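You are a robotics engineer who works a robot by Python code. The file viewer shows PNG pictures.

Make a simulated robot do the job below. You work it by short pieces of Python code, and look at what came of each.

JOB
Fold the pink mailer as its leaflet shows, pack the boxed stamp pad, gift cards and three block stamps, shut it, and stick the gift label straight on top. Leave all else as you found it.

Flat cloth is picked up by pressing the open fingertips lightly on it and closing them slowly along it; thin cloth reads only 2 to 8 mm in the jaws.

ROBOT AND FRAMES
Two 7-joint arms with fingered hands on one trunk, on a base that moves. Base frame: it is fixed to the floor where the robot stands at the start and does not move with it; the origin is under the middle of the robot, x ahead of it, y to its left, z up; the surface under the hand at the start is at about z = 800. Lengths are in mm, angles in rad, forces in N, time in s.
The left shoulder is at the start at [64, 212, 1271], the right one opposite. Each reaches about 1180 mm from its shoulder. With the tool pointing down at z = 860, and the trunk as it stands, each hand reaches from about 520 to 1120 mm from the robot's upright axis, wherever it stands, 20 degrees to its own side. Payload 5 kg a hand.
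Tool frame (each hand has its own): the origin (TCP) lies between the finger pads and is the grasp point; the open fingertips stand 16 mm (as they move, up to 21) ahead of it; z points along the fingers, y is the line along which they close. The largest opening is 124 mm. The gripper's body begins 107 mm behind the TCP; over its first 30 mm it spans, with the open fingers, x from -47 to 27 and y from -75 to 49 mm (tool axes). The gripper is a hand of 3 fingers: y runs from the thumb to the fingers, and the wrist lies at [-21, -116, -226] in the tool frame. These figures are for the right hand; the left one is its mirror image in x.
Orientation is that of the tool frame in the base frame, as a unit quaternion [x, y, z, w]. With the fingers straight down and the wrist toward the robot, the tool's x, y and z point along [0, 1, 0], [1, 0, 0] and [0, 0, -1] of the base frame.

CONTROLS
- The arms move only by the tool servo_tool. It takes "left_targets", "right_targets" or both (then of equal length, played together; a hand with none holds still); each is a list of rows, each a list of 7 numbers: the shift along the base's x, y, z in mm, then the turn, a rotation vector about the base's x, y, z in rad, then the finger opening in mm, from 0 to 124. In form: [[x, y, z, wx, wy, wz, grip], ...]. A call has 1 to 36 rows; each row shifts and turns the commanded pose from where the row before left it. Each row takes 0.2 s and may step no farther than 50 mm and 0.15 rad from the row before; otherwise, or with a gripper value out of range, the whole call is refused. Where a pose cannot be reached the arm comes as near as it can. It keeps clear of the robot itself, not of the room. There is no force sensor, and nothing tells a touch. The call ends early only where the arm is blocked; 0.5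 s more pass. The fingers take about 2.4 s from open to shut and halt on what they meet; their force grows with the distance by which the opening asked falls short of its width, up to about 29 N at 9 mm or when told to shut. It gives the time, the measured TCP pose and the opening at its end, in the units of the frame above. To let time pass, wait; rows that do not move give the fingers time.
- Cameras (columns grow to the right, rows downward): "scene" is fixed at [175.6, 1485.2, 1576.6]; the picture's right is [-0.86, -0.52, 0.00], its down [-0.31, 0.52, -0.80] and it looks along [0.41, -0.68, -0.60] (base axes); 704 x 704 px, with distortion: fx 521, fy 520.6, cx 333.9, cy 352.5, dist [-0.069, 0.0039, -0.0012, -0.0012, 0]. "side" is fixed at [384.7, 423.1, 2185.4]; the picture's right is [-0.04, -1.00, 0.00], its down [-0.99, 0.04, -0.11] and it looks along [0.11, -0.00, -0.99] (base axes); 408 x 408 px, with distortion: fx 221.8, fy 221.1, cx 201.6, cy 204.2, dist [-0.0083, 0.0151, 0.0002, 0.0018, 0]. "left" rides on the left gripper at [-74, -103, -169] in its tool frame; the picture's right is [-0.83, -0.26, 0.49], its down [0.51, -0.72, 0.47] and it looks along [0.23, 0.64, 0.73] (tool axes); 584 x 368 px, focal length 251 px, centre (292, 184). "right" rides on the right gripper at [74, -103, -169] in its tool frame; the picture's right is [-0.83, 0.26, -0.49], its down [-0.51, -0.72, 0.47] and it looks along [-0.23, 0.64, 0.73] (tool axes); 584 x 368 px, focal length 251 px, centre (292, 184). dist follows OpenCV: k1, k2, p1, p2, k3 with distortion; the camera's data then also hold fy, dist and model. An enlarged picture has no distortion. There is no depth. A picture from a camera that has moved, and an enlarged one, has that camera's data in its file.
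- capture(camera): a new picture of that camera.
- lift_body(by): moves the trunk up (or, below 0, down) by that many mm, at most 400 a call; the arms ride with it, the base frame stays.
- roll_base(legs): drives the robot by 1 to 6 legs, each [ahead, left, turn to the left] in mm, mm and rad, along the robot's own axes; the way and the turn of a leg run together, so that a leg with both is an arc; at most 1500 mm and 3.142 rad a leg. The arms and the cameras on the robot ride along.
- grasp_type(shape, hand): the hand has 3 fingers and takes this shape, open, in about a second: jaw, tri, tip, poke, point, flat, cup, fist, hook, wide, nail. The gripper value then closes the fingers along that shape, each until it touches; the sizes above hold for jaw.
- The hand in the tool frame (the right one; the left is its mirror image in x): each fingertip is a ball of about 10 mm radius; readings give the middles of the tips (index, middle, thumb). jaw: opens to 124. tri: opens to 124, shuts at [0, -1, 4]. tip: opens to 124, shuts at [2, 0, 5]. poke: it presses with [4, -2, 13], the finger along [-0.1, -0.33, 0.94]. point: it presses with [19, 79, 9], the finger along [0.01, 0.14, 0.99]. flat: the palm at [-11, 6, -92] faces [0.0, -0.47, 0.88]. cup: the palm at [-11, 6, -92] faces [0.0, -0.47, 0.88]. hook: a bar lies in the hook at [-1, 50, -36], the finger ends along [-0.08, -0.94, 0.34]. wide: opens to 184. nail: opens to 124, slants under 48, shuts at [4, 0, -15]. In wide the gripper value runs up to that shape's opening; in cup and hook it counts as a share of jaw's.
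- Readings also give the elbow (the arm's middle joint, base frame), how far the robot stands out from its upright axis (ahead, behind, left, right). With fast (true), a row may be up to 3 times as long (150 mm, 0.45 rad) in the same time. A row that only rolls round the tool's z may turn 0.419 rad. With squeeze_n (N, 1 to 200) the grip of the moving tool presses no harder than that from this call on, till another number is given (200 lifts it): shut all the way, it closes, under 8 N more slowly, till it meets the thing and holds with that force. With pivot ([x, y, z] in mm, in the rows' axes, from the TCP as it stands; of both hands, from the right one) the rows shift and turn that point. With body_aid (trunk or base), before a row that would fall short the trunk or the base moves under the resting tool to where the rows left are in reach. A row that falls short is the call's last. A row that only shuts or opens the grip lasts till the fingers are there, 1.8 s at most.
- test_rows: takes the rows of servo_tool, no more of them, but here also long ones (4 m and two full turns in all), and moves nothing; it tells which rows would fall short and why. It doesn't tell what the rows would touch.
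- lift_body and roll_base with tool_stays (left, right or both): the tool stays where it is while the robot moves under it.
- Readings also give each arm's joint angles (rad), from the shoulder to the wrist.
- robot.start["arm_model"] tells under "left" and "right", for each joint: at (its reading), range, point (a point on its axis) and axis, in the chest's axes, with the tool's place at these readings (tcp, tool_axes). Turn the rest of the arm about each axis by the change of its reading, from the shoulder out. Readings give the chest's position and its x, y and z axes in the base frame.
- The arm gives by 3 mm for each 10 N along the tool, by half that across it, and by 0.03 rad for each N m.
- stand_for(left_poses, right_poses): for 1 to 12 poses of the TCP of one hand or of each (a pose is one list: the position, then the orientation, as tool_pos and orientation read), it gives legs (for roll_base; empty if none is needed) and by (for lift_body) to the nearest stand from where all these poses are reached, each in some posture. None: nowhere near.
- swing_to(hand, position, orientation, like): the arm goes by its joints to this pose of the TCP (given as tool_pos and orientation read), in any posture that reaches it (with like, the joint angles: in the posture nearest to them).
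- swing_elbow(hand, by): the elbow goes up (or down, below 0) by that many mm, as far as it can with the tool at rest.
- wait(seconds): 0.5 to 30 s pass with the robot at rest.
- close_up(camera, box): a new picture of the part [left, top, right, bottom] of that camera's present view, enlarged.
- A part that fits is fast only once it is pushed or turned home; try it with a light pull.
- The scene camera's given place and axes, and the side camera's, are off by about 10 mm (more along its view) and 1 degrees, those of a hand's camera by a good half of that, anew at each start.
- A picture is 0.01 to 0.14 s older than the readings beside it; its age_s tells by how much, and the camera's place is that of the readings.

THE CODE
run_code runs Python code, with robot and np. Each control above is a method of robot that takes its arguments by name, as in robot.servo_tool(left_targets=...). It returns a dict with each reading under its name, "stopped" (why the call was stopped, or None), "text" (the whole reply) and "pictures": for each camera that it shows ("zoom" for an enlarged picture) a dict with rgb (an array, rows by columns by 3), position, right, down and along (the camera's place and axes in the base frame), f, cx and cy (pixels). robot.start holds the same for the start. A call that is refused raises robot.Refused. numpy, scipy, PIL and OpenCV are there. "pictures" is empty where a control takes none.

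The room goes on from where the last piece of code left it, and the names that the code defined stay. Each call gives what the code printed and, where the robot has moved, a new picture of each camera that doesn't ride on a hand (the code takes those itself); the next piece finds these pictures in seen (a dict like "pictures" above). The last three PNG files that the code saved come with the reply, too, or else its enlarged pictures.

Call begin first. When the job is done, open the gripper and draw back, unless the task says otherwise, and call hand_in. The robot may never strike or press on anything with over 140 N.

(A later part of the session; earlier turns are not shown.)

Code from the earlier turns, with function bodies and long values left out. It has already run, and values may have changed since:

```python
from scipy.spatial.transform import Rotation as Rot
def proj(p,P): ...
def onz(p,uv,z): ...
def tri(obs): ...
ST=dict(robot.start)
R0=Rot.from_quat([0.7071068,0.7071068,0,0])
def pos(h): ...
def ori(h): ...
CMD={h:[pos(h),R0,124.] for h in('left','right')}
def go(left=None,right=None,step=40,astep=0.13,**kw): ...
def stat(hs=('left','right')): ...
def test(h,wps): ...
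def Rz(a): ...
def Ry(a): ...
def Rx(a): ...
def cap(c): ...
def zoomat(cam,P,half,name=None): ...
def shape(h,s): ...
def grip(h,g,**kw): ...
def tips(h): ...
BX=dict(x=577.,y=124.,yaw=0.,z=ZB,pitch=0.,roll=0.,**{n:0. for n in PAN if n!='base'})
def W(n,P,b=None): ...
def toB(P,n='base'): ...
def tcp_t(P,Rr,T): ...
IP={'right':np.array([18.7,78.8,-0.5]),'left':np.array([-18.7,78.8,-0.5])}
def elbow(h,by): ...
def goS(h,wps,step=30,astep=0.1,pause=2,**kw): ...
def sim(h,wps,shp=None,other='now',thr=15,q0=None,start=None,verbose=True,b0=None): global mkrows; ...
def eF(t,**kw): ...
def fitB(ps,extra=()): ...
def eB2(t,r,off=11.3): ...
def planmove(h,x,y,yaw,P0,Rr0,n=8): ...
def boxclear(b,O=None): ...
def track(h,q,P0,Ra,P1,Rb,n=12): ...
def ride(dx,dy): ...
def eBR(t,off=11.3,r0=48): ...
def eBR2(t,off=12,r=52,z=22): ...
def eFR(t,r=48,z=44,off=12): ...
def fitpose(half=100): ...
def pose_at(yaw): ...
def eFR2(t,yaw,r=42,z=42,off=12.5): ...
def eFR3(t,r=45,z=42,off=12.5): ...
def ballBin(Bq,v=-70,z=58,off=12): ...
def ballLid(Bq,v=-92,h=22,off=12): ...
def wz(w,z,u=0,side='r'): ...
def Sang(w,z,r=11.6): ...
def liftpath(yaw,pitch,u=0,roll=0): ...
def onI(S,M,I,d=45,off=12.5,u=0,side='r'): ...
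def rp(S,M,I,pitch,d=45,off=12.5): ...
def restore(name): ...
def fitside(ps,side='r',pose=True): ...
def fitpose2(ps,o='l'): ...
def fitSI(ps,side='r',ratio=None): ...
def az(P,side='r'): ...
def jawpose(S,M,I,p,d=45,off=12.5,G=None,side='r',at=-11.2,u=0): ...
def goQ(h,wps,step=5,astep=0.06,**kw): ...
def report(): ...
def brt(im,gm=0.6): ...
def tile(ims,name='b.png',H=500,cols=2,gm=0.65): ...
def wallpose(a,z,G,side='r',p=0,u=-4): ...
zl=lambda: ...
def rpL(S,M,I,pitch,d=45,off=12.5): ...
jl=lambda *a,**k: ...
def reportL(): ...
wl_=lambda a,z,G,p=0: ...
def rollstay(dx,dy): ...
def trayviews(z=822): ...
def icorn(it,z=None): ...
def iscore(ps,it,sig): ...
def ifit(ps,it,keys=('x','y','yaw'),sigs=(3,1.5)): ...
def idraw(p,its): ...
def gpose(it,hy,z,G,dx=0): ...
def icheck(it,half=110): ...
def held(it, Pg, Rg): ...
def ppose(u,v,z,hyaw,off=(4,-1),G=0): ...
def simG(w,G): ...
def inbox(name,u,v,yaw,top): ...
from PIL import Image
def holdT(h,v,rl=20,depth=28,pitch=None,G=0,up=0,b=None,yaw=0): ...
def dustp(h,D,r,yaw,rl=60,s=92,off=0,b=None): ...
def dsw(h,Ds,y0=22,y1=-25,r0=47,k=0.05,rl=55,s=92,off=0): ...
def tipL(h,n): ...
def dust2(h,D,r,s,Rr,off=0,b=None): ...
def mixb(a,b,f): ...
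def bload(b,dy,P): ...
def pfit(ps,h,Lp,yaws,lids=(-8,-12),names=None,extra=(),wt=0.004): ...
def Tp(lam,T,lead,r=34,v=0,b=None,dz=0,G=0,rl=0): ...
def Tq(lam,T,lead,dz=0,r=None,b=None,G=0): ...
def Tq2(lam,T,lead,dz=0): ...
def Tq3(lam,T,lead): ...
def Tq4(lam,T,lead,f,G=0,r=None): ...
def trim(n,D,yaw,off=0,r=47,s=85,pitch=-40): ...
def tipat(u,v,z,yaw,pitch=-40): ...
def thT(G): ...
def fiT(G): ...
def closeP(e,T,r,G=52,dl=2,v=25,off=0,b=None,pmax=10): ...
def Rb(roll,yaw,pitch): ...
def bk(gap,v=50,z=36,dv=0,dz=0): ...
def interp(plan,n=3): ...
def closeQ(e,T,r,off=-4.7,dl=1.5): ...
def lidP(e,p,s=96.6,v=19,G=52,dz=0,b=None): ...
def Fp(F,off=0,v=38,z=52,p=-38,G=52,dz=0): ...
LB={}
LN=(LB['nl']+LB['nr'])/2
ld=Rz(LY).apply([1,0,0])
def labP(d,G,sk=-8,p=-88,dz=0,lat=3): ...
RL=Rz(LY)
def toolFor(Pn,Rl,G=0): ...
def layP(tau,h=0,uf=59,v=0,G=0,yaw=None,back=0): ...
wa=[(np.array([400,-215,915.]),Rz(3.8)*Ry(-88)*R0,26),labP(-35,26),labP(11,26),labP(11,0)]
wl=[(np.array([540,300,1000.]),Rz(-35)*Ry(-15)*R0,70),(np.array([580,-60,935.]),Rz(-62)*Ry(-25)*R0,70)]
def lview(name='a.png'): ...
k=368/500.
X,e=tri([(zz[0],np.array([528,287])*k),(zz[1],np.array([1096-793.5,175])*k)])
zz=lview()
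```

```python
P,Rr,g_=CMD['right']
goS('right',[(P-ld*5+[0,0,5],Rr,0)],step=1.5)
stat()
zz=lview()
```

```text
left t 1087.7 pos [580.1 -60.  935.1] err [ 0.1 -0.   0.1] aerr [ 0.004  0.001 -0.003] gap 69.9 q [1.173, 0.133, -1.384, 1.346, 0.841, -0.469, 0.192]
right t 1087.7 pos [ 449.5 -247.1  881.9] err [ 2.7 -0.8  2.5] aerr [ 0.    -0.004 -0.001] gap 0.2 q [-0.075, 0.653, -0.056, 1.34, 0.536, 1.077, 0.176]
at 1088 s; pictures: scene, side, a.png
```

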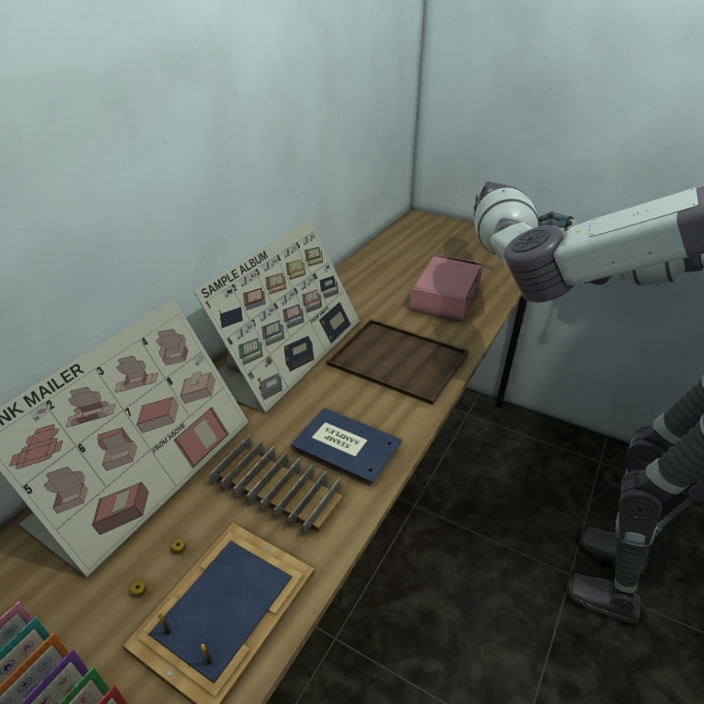

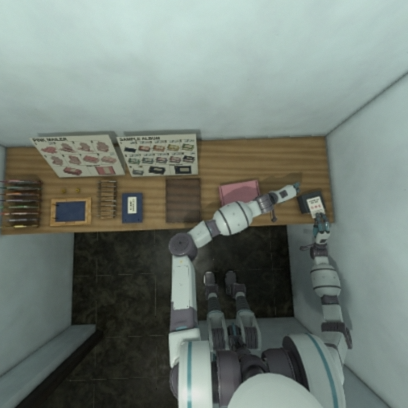

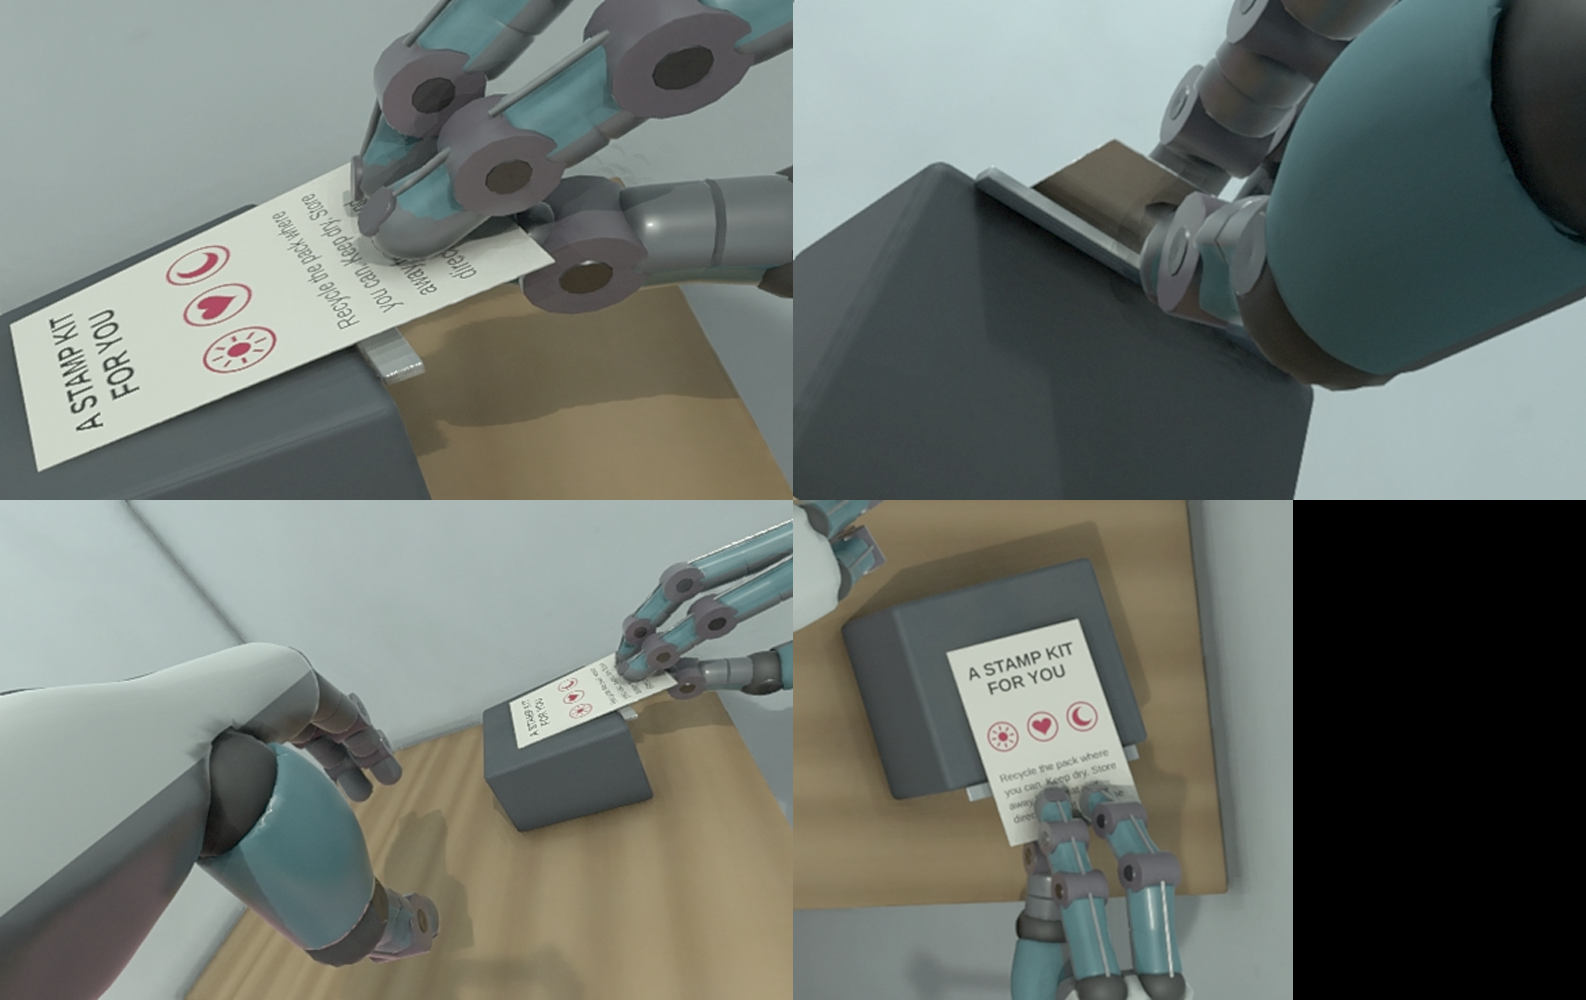

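```python
P,Rr,g_=CMD['right']
goS('right',[(P-ld*6+[0,0,15],Rr,0)],step=3)
goS('right',[(P-ld*10+[0,10,55],Rr,0)],step=8)
stat()
c=pos('right')+ld*50
zz=[zoomat('left',c,120),zoomat('right',c,130),cap('left'),zoomat('side',c,24)]
tile([z['rgb'] for z in zz],'a.png',H=500,cols=2)
```

```text
left t 1091.2 pos [580.  -59.9 935.1] err [-0.   0.1  0.1] aerr [ 0.004  0.001 -0.003] gap 69.9 q [1.171, 0.131, -1.386, 1.342, 0.845, -0.466, 0.19]
right t 1091.2 pos [ 438.5 -239.8  936.6] err [ 1.5 -1.5  2.2] aerr [-0.001  0.001 -0.002] gap 0.2 q [-0.175, 0.688, 0.012, 1.522, 0.595, 0.977, 0.122]
at 1091 s; pictures: scene, side, a.png
```

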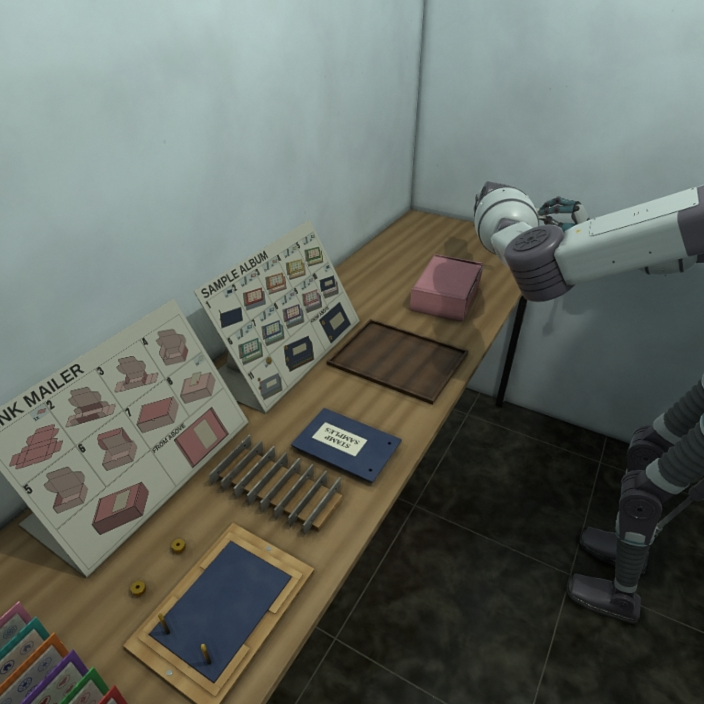

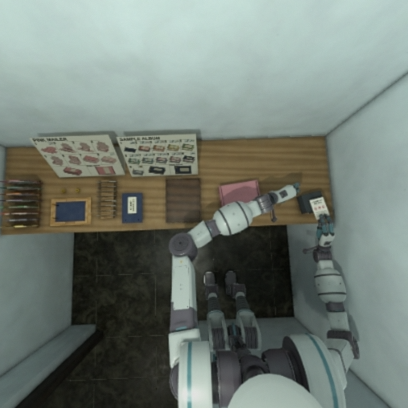

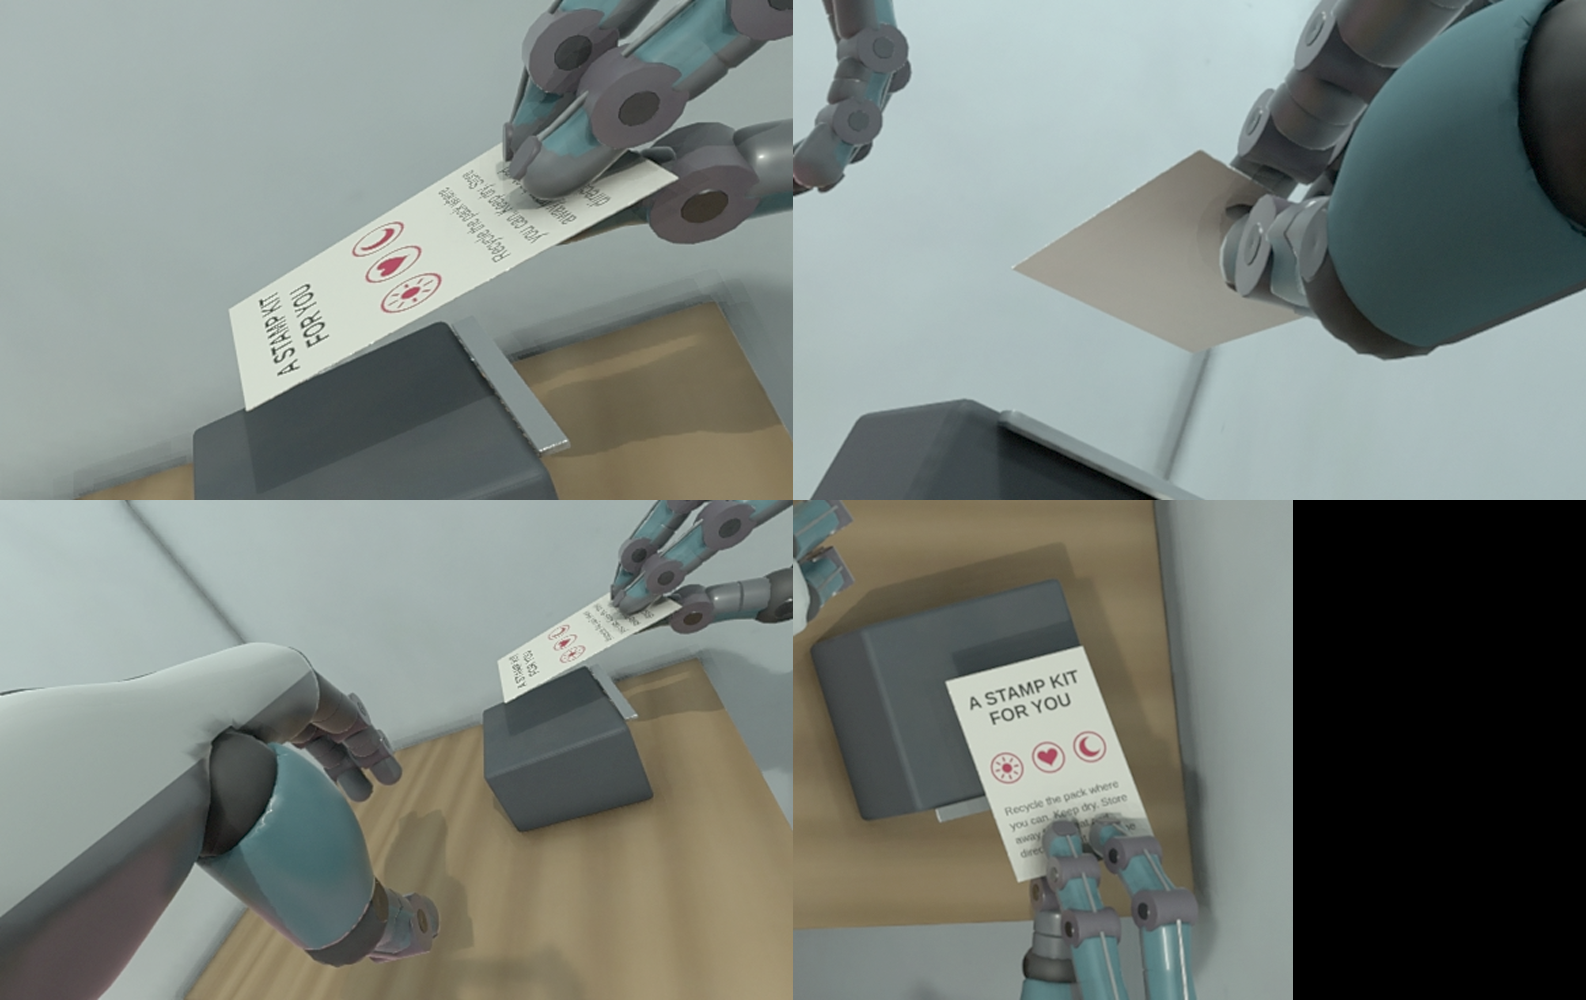

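```python
from scipy.optimize import least_squares
LC={'nl':[0,38,0],'nr':[0,-38,0],'fl':[114,38,0],'fr':[114,-38,0]}
def labfit(obs,P0,R0l):
    def f(x):
        Rl=Rot.from_rotvec(x[3:])*R0l
        return np.concatenate([(proj(p,P0+x[:3]+Rl.apply(LC[k]))[0]-np.array(uv))*np.linalg.norm(p['position']-P0)/p['f'] for p,k,uv in obs])
    r=least_squares(f,np.zeros(6)); Rl=Rot.from_rotvec(r.x[3:])*R0l
    print('near',(P0+r.x[:3]).round(1),'ypr',Rl.as_euler('ZYX',degrees=True).round(1),'res mm',r.fun.round(1))
    return P0+r.x[:3],Rl
k=368/500.; k2=408/500.
obs=[(zz[0],n,np.array(uv)*k) for n,uv in(('fl',(247,411)),('fr',(229,309)),('nl',(679,180)))]
obs+=[(zz[1],n,(np.array(uv)-[793.5,0])*k) for n,uv in(('fl',(1013,267)),('fr',(1197,352)),('nl',(1201,150)))]
obs+=[(zz[3],n,(np.array(uv)-[793.5,500])*k2) for n,uv in(('fl',(946,681)),('fr',(1083,646)),('nl',(1017,882)))]
Pn,Rl=labfit(obs,pos('right')-ld*8,RL)
HL=(ori('right').inv()*Rl, ori('right').inv().apply(Pn-pos('right'))); print(HL[1].round(1))
```

```text
near [ 431.2 -244.5  936.1] ypr [11.8  4.7 -3.2] res mm [-0.1  1.2  0.2  1.3  2.8  0.7 -0.1 -0.4 -0.4 -0.4 -0.4 -1.4  1.  -1.5
  1.  -1.6  1.7 -1.4]
[-4.2 -0.8 -7.6]
at 1091 s; pictures: none, as the robot has not moved
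```

```python
def layP(tau,h=0,uf=59,v=0,G=0,yaw=None,back=0):
    Rl=Rz(BX['yaw'] if yaw is None else yaw)*Ry(tau); far=W('base',[uf-back,v,69.2+h]); return toolFor(far-Rl.apply([114,0,0]),Rl,G)
P,Rr,_=CMD['right']
wc2=[(P+[10,100,25],Rr,0),toolFor(np.array([480,-20,965.]),Rz(8)*Ry(10)),layP(17,50),layP(17,0)]
RR=sim('right',wc2,shp='jaw',thr=15,other=None)
def prs(u,v,h,yaw=-55,p=0,rl=0):
    Rr=Rz(BX['yaw']+yaw)*Ry(p)*Rx(rl)*R0
    return (tcp_t(W('base',[u,v,69.2+10+h]),Rr,IP['left']),Rr,0)
wl0=[(np.array([560,250,1010.]),Rz(-50)*Ry(-10)*R0,70),(np.array([560,380,1000.]),Rz(-48)*Ry(-5)*R0,70)]
r1=sim('left',wl0,shp='jaw')
wl=[prs(50,90,80),prs(50,0,40),prs(49,0,3)]
r2=sim('left',wl,shp='point',other=RR['S'],q0=r1['q'],start=r1['st'],thr=40)
```

```text
0 elb [-203 -195  982] q [-0.2  0.6 -0.   1.7  0.6  0.8 -0. ]  
1 elb [-189  -84  924] q [-0.1  0.3 -0.1  1.8  0.6  0.6 -0.3]  
2 elb [-135  104  894] q [ 0.  -0.1 -0.2  1.8  0.5  0.4 -0.6]  
3 elb [-130   86  892] q [ 0.  -0.  -0.2  1.7  0.5  0.5 -0.6]  th/F:10 th/lid:13 th/T:13 thtip/lid:14
0 elb [ 252  762 1199] q [ 1.3  0.7 -1.3  1.8  1.  -0.8  0.3]  
1 elb [ 200  833 1230] q [ 1.3  0.9 -1.3  1.9  1.2 -0.8  0.1]  
0 elb [ 233  795 1217] q [ 1.3  0.8 -1.3  1.7  1.2 -0.9  0.1]  
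1 elb [ 271  726 1187] q [ 1.3  0.6 -1.4  1.6  1.1 -0.9  0.2]  
2 elb [ 266  720 1171] q [ 1.2  0.6 -1.4  1.6  1.  -0.8  0.2]  idxtip/lid:3 idxtip/B:20 idx/lid:20 idx/B:31 thtip/lid:37 th/other:38 thtip/other:38 mid/lid:39
at 1091 s; pictures: none, as the robot has not moved
```

```python
go(left=wl0,step=30,astep=0.1)
shape('left','point')
goS('left',[prs(60,110,70)],step=25)
robot.wait(seconds=0.5); stat()
c=W('base',[0,0,69])
zb=[zoomat('left',c,190),zoomat('side',c,26),zoomat('scene',c,50)]
Image.fromarray(zb[0]['rgb']).resize((1168,736),Image.LANCZOS).save('a.png')
Image.fromarray(zb[1]['rgb']).resize((1020,1020),Image.LANCZOS).save('b.png')
Image.fromarray(zb[2]['rgb']).save('c.png')
```

```text
left t 1097.9 pos [597.  386.9 949.7] err [ 0.2  0.8 -1.4] aerr [-0.002 -0.001 -0.004] gap 119.1 q [1.278, 0.78, -1.354, 1.681, 1.211, -0.852, 0.056]
right t 1097.9 pos [ 438.4 -239.7  936.8] err [ 1.4 -1.4  2.4] aerr [ 0.    -0.002  0.001] gap 0.2 q [-0.173, 0.688, 0.012, 1.524, 0.595, 0.979, 0.122]
at 1098 s; pictures: scene, side, a.png, b.png, c.png
```

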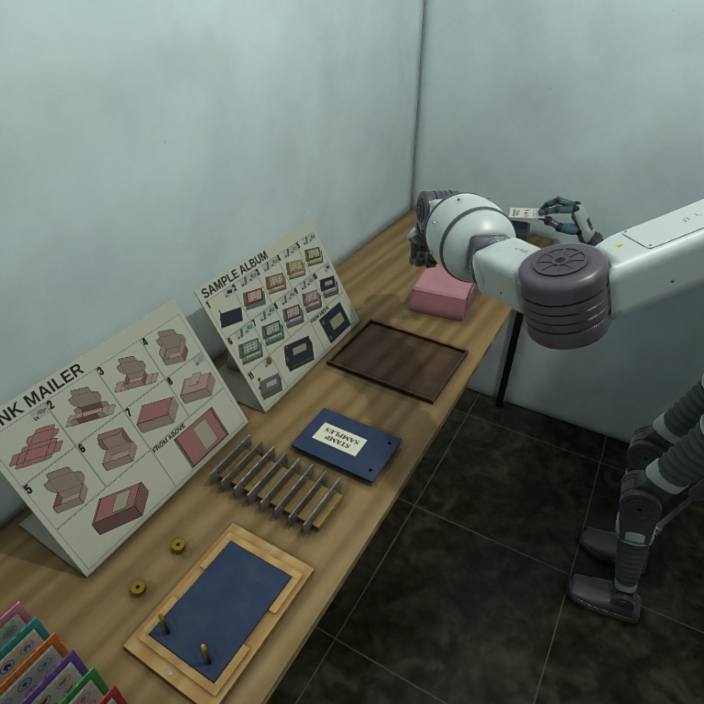

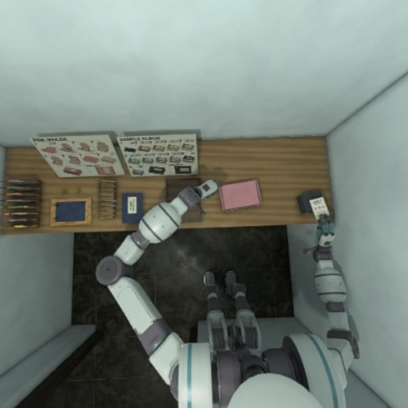

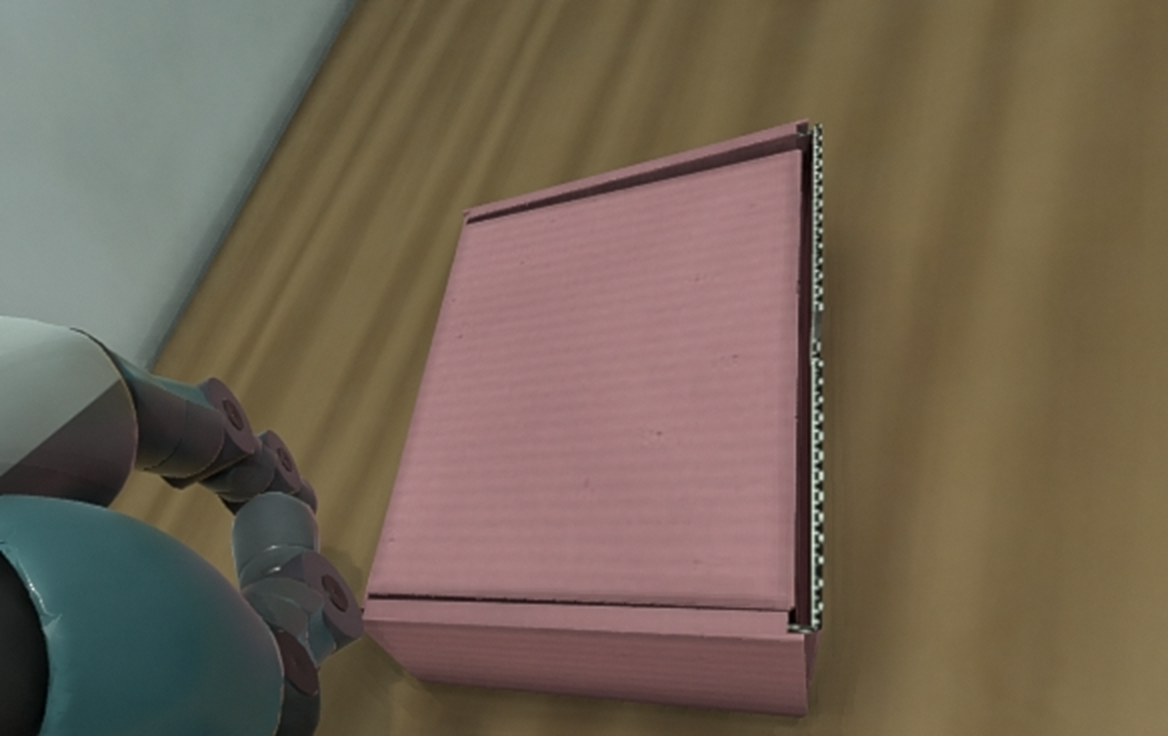

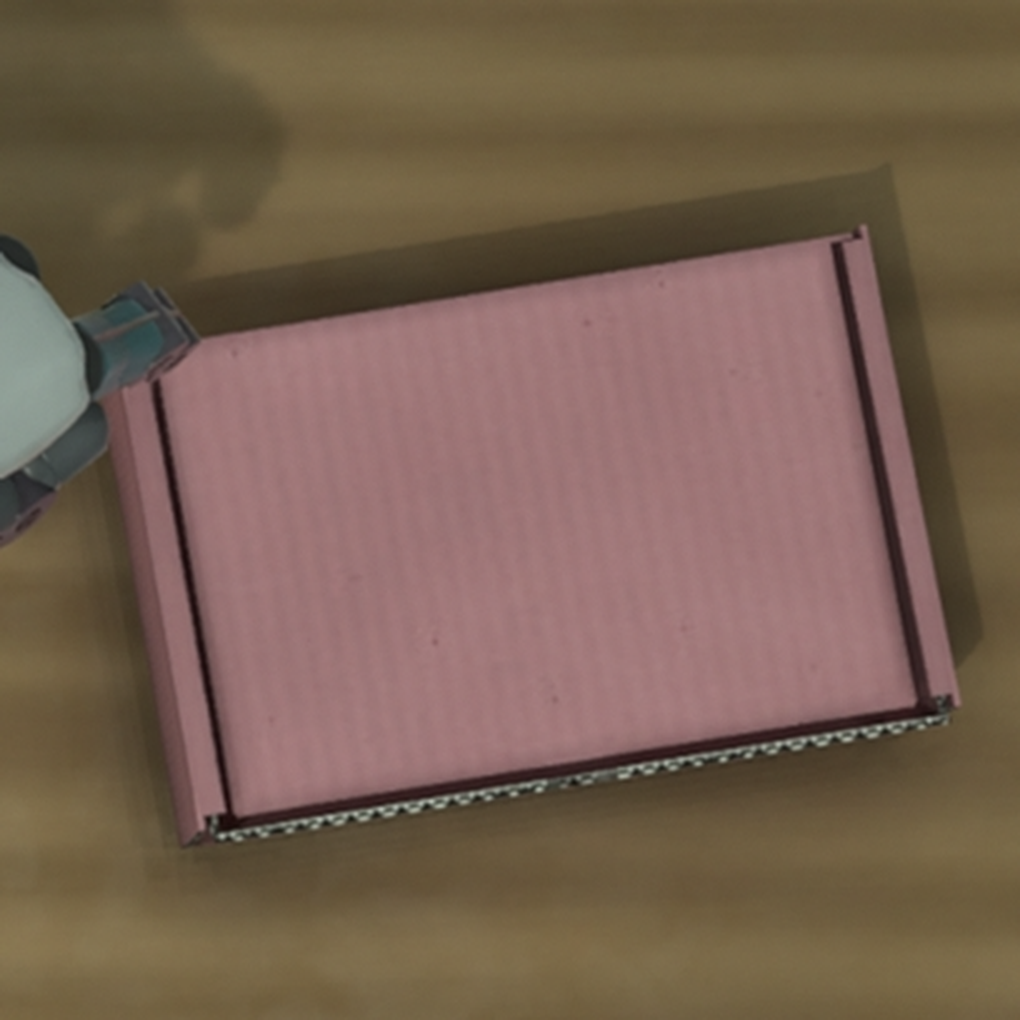

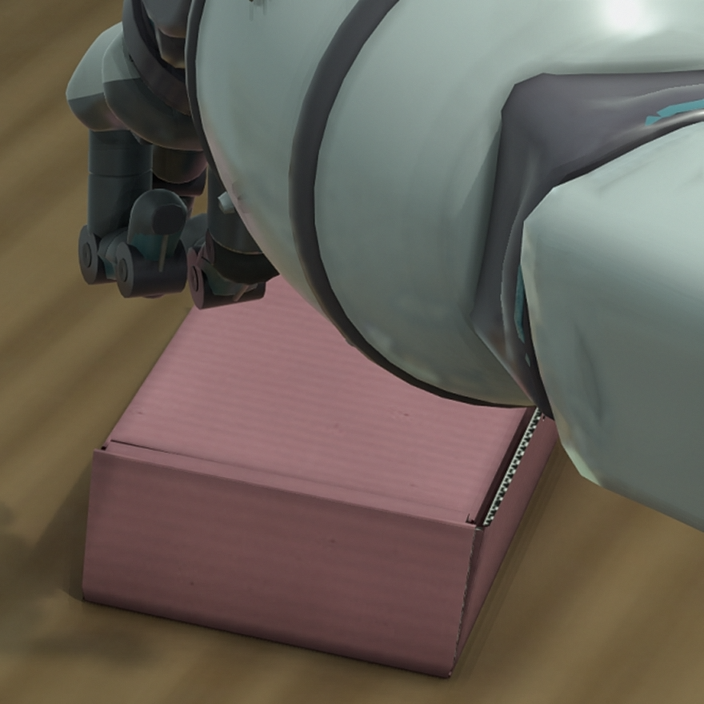

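```python
Lz={'br':(467,225),'fr':(801,150),'fl':(794,608),'bl':(369,593)}
Sz={'br':(832,240),'fr':(918,705),'fl':(235,816)}
LD={}
for k_ in Sz:
    X,e=tri([(zb[0],np.array(Lz[k_])/2.),(zb[1],np.array(Sz[k_])*0.4)]); LD[k_]=X; print(k_,X.round(1),e)
for k_ in Lz:
    z=871.5 if k_[0]=='b' else 867
    print(k_,'left',onz(zb[0],np.array(Lz[k_])/2.,z).round(1), 'side',onz(zb[1],np.array(Sz[k_])*0.4,z).round(1) if k_ in Sz else '')
```

```text
br [674.2 100.4 871.2] [array([-0.1,  0.1]), array([0. , 0.2])]
fr [531.2  83.3 866.4] [array([ 1. , -0.1]), array([-0.2, -0.9])]
fl [505.3 292.4 871.5] [array([1.6, 0.3]), array([-0.1, -1. ])]
br left [[673.9 100.8 871.5]] side [[674.2 100.5 871.5]]
fr left [[531.8  84.  867. ]] side [[530.4  83.4 867. ]]
fl left [[506.5 290.2 867. ]] side [[504.9 292.  867. ]]
bl left [[648.6 308.3 871.5]] side
at 1098 s; pictures: none, as the robot has not moved
```

```python
BX.update(x=587.8,y=195.65,yaw=6.9,B=88.5,lid=93.3)
def layP(tau,h=0,uf=58,v=0,G=0,yaw=None,back=0):
    Rl=Rz(BX['yaw'] if yaw is None else yaw)*Ry(tau); far=W('base',[uf-back,v,68.6+h]); return toolFor(far-Rl.apply([114,0,0]),Rl,G)
P,Rr,_=CMD['right']
wc2=[(P+[10,100,25],Rr,0),toolFor(np.array([480,-20,965.]),Rz(8)*Ry(10))]
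go(right=wc2,step=20,astep=0.06)
print(ST['right_elbow'],ST['right_joint angles'])
wc3=[layP(17,50),layP(17,25)]
r_=sim('right',wc3+[layP(17,0),layP(17,0,back=45)],shp='jaw'); print(test('right',wc3+[layP(17,0),layP(17,0,back=45)]))
```

```text
[-187.2, -81.7, 920.5] [-0.101, 0.323, -0.052, 1.852, 0.588, 0.55, -0.29]
0 elb [-140  107  892] q [ 0.  -0.1 -0.2  1.8  0.5  0.4 -0.6]  
1 elb [-138   97  892] q [ 0.  -0.  -0.2  1.7  0.5  0.4 -0.6]  
2 elb [-134   89  891] q [ 0.  -0.  -0.2  1.7  0.5  0.5 -0.6]  th/F:9 th/lid:14 th/T:15 thtip/lid:15
3 elb [-178   81  896] q [-0.1 -0.  -0.2  1.8  0.5  0.5 -0.6]  th/F:11 thtip/F:13
every row is in reach
right fingertips at the last pose, as now bent (base frame): [[509.0, 195.0, 910.0], [508.0, 172.0, 913.0], [503.0, 188.0, 896.0]]
at 1101 s; pictures: scene, side
```

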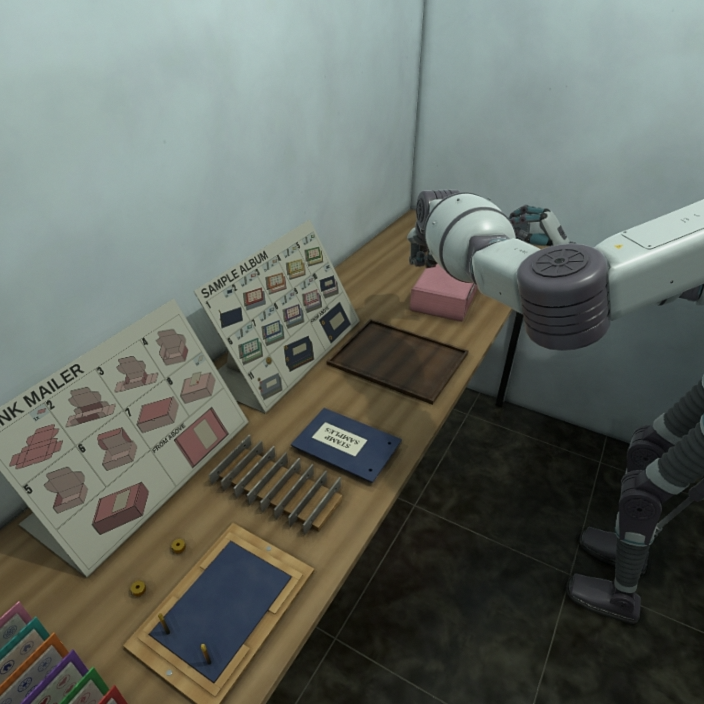

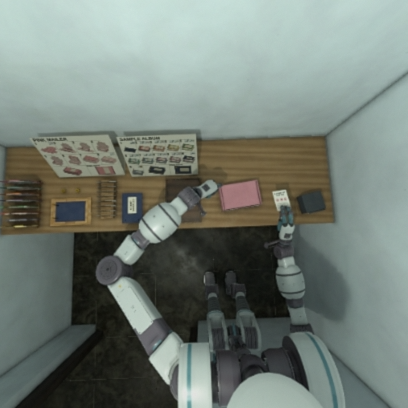

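```python
elbow('right',25)
r_=sim('right',wc3+[layP(17,0),layP(17,0,back=45)],shp='jaw'); print(test('right',wc3+[layP(17,0),layP(17,0,back=45)]))
goS('right',wc3[:1],step=20,astep=0.06)
goS('right',[layP(17,15)],step=6)
stat(); print(ST['right_elbow'])
def lab3():
    c=W('base',[0,0,80])
    zb=[zoomat('left',c,150),zoomat('side',c,26),zoomat('right',c+[0,0,10],150)]
    Image.fromarray(zb[0]['rgb']).resize((1168,736),Image.LANCZOS).save('a.png')
    Image.fromarray(zb[1]['rgb']).resize((1020,1020),Image.LANCZOS).save('b.png')
    Image.fromarray(zb[2]['rgb']).resize((1168,736),Image.LANCZOS).save('c.png')
    return zb
zb=lab3()
```

```text
right elbow [-172.4, -150.4, 946.7] [-0.077, 0.492, -0.202, 1.852, 0.902, 0.674, -0.522]
0 elb [-124   43  891] q [ 0.   0.1 -0.3  1.8  0.9  0.5 -0.9]  
1 elb [-120   31  891] q [ 0.1  0.1 -0.3  1.7  0.9  0.5 -0.9]  
2 elb [-114   22  892] q [ 0.1  0.1 -0.4  1.7  0.8  0.6 -0.8]  th/F:9 th/lid:14 th/T:15 thtip/lid:15
3 elb [-156   11  896] q [-0.   0.1 -0.4  1.8  0.8  0.6 -0.8]  th/F:11 thtip/F:13
every row is in reach
right fingertips at the last pose, as now bent (base frame): [[509.0, 195.0, 910.0], [508.0, 172.0, 913.0], [503.0, 188.0, 896.0]]
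left t 1107.2 pos [596.3 385.8 948.8] err [-0.5 -0.3 -2.3] aerr [-0.002 -0.001 -0.004] gap 119.1 q [1.278, 0.778, -1.354, 1.679, 1.21, -0.852, 0.058]
right t 1107.2 pos [548.  191.9 921.1] err [ 3.2 -1.6  2.8] aerr [-0.002 -0.003 -0.002] gap 0.2 q [0.065, 0.11, -0.344, 1.717, 0.845, 0.536, -0.834]
[-115.8, 30.5, 894.5]
at 1107 s; pictures: scene, side, a.png, b.png, c.png
```

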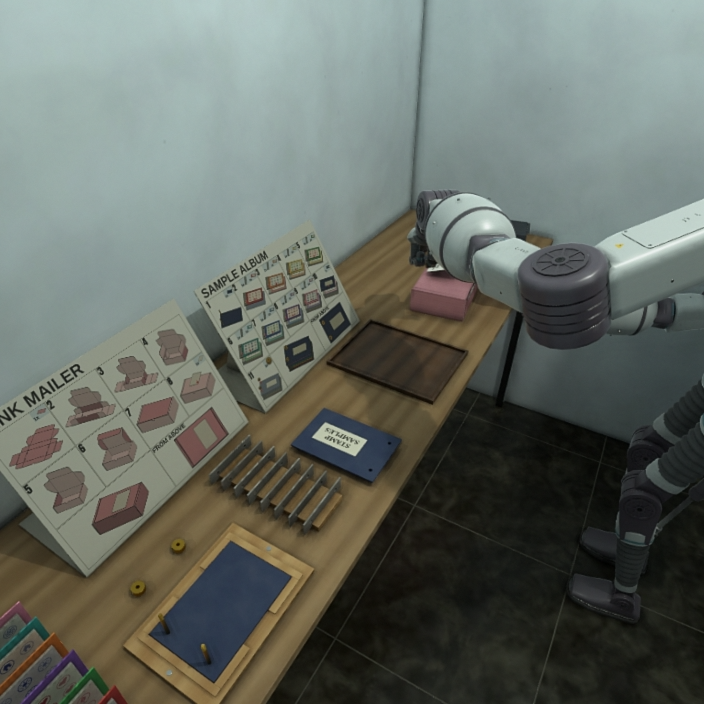

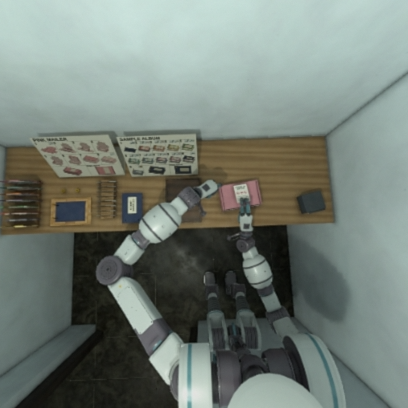

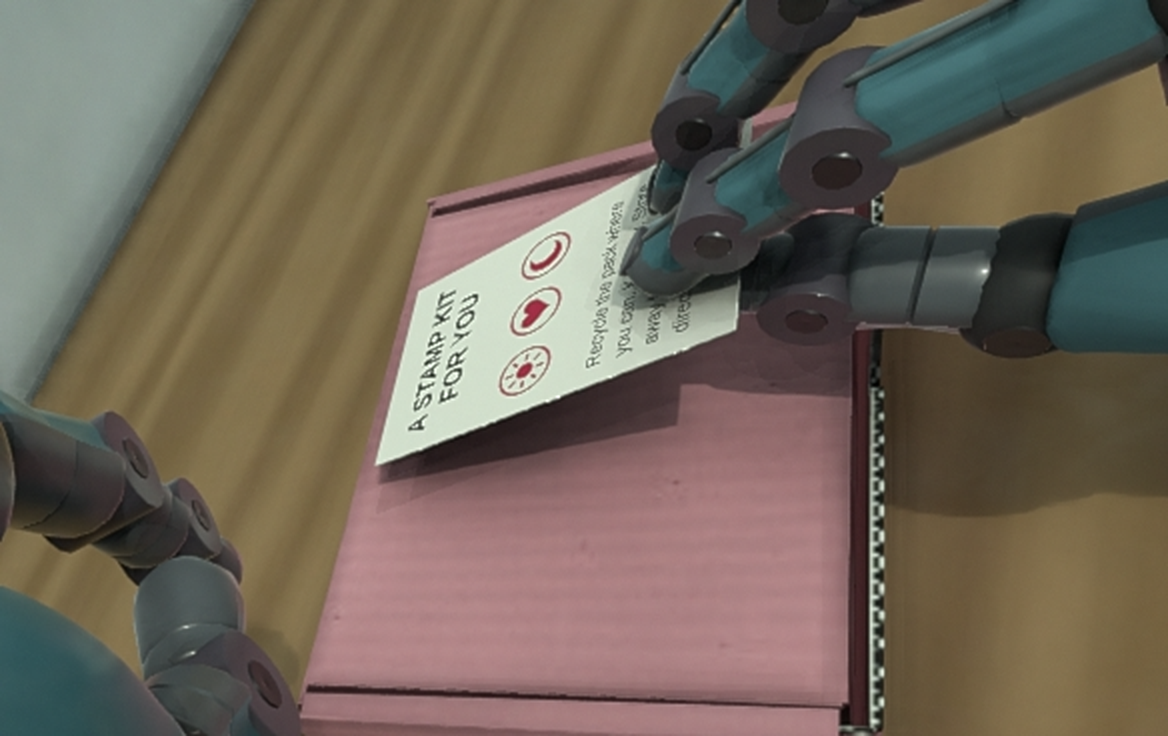

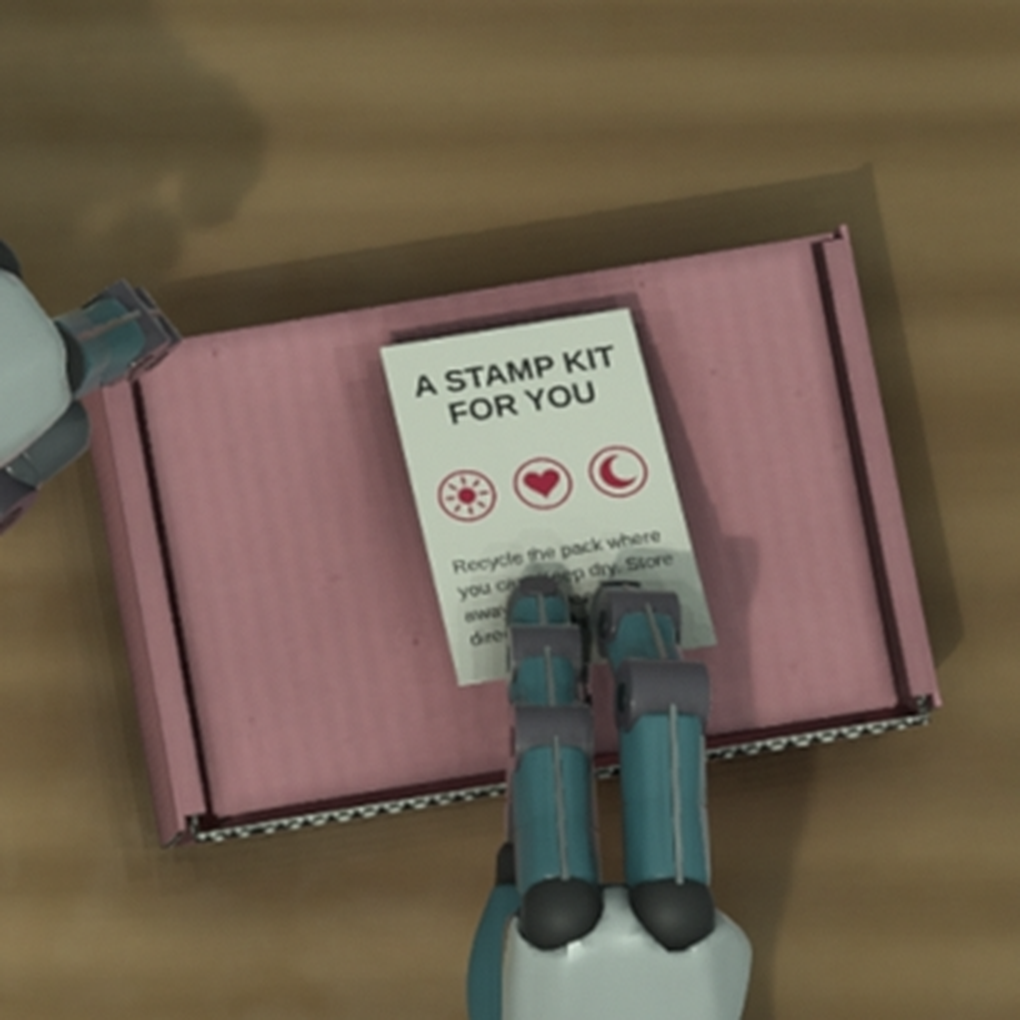

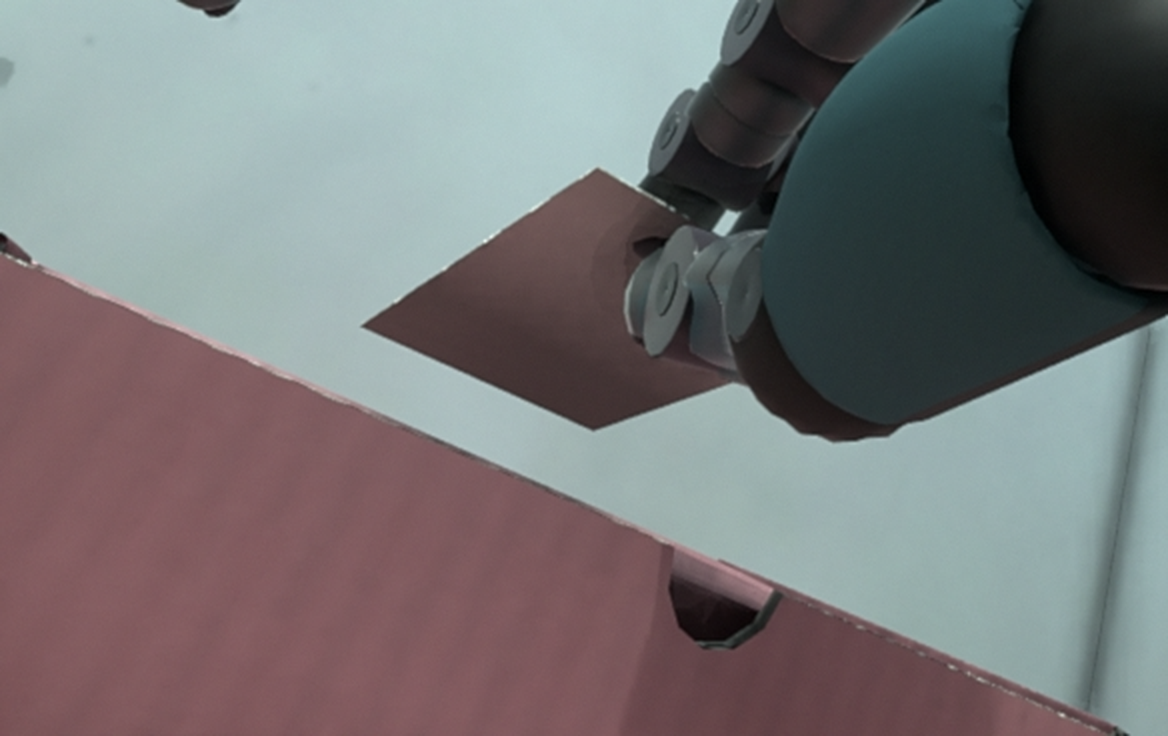

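```python
obs=[(zb[0],n,np.array(uv)/2.) for n,uv in(('fl',(375,464)),('fr',(419,291)),('nl',(738,330)))]
obs+=[(zb[1],n,np.array(uv)*0.4) for n,uv in(('fl',(381,348)),('fr',(629,308)),('nl',(459,686)),('nr',(718,644)))]
obsR=[(zb[2],n,np.array(uv)/2.) for n,uv in(('fl',(361,326)),('fr',(594,431)),('nl',(598,167)))]
Pn,Rl=labfit(obs,pos('right')-ld*8,Rz(7)*Ry(17))
for n in LC: print(n,toB(Pn+Rl.apply(LC[n])).round(1))
Pn2,Rl2=labfit(obs+obsR,pos('right')-ld*8,Rz(7)*Ry(17))
for n in LC: print(n,toB(Pn2+Rl2.apply(LC[n])).round(1))
for n,uv,z in(('br',(433,217),871.5),('fl',(849,703),867),('bl',(307,686),871.5)): print(n,toB(onz(zb[0],np.array(uv)/2.,z)).round(1))
for n,uv,z in(('br',(813,241),871.5),('fl',(215,816),867),('fr',(900,705),867)): print(n,toB(onz(zb[1],np.array(uv)*.4,z)).round(1))
```

```text
near [539.3 187.6 925.2] ypr [ 6.3 18.  -0.8] res mm [-0.1  0.5  0.4 -0.3  0.7 -0.2 -0.2 -0.5  0.2 -0.1 -0.1 -0.7 -0.1 -0.1]
nl [-48.8  35.8 122.3]
nr [-49.3 -40.2 123.3]
fl [59.6 34.6 87. ]
fr [ 59.1 -41.4  88. ]
near [540.2 186.7 921.7] ypr [ 6.4 17.7 -0.6] res mm [ 0.4  1.7  0.7  1.4  0.4  2.1 -0.1 -0.8  0.  -0.5  0.3 -1.  -0.1 -0.5
  1.8 -0.6  1.9 -0.5  2.1 -0.8]
nl [-48.2  34.8 118.9]
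nr [-48.5 -41.2 119.7]
fl [60.4 33.9 84.2]
fr [ 60.  -42.1  85. ]
br [[  73.7 -104.8   69.1]]
fl [[-69.6 103.3  64.6]]
bl [[ 74.1 104.9  69.1]]
br [[  74.  -105.    69.1]]
fl [[-70.7 105.7  64.6]]
fr [[ -70.5 -105.1   64.6]]
at 1107 s; pictures: none, as the robot has not moved
```

```python
HL=(CMD['right'][1].inv()*Rl, CMD['right'][1].inv().apply(Pn-CMD['right'][0]))
goS('right',[layP(17.5,15),layP(17.5,4)],step=4)
stat()
zb=lab3()
```

```text
left t 1109.2 pos [596.2 385.9 948.9] err [-0.6 -0.2 -2.2] aerr [-0.002 -0.001 -0.004] gap 119.1 q [1.278, 0.778, -1.354, 1.679, 1.21, -0.852, 0.058]
right t 1109.2 pos [545.1 195.4 906. ] err [ 2.2 -0.2  3.5] aerr [-0.005  0.    -0.007] gap 0.2 q [0.07, 0.119, -0.365, 1.677, 0.829, 0.581, -0.796]
at 1109 s; pictures: scene, side, a.png, b.png, c.png
```

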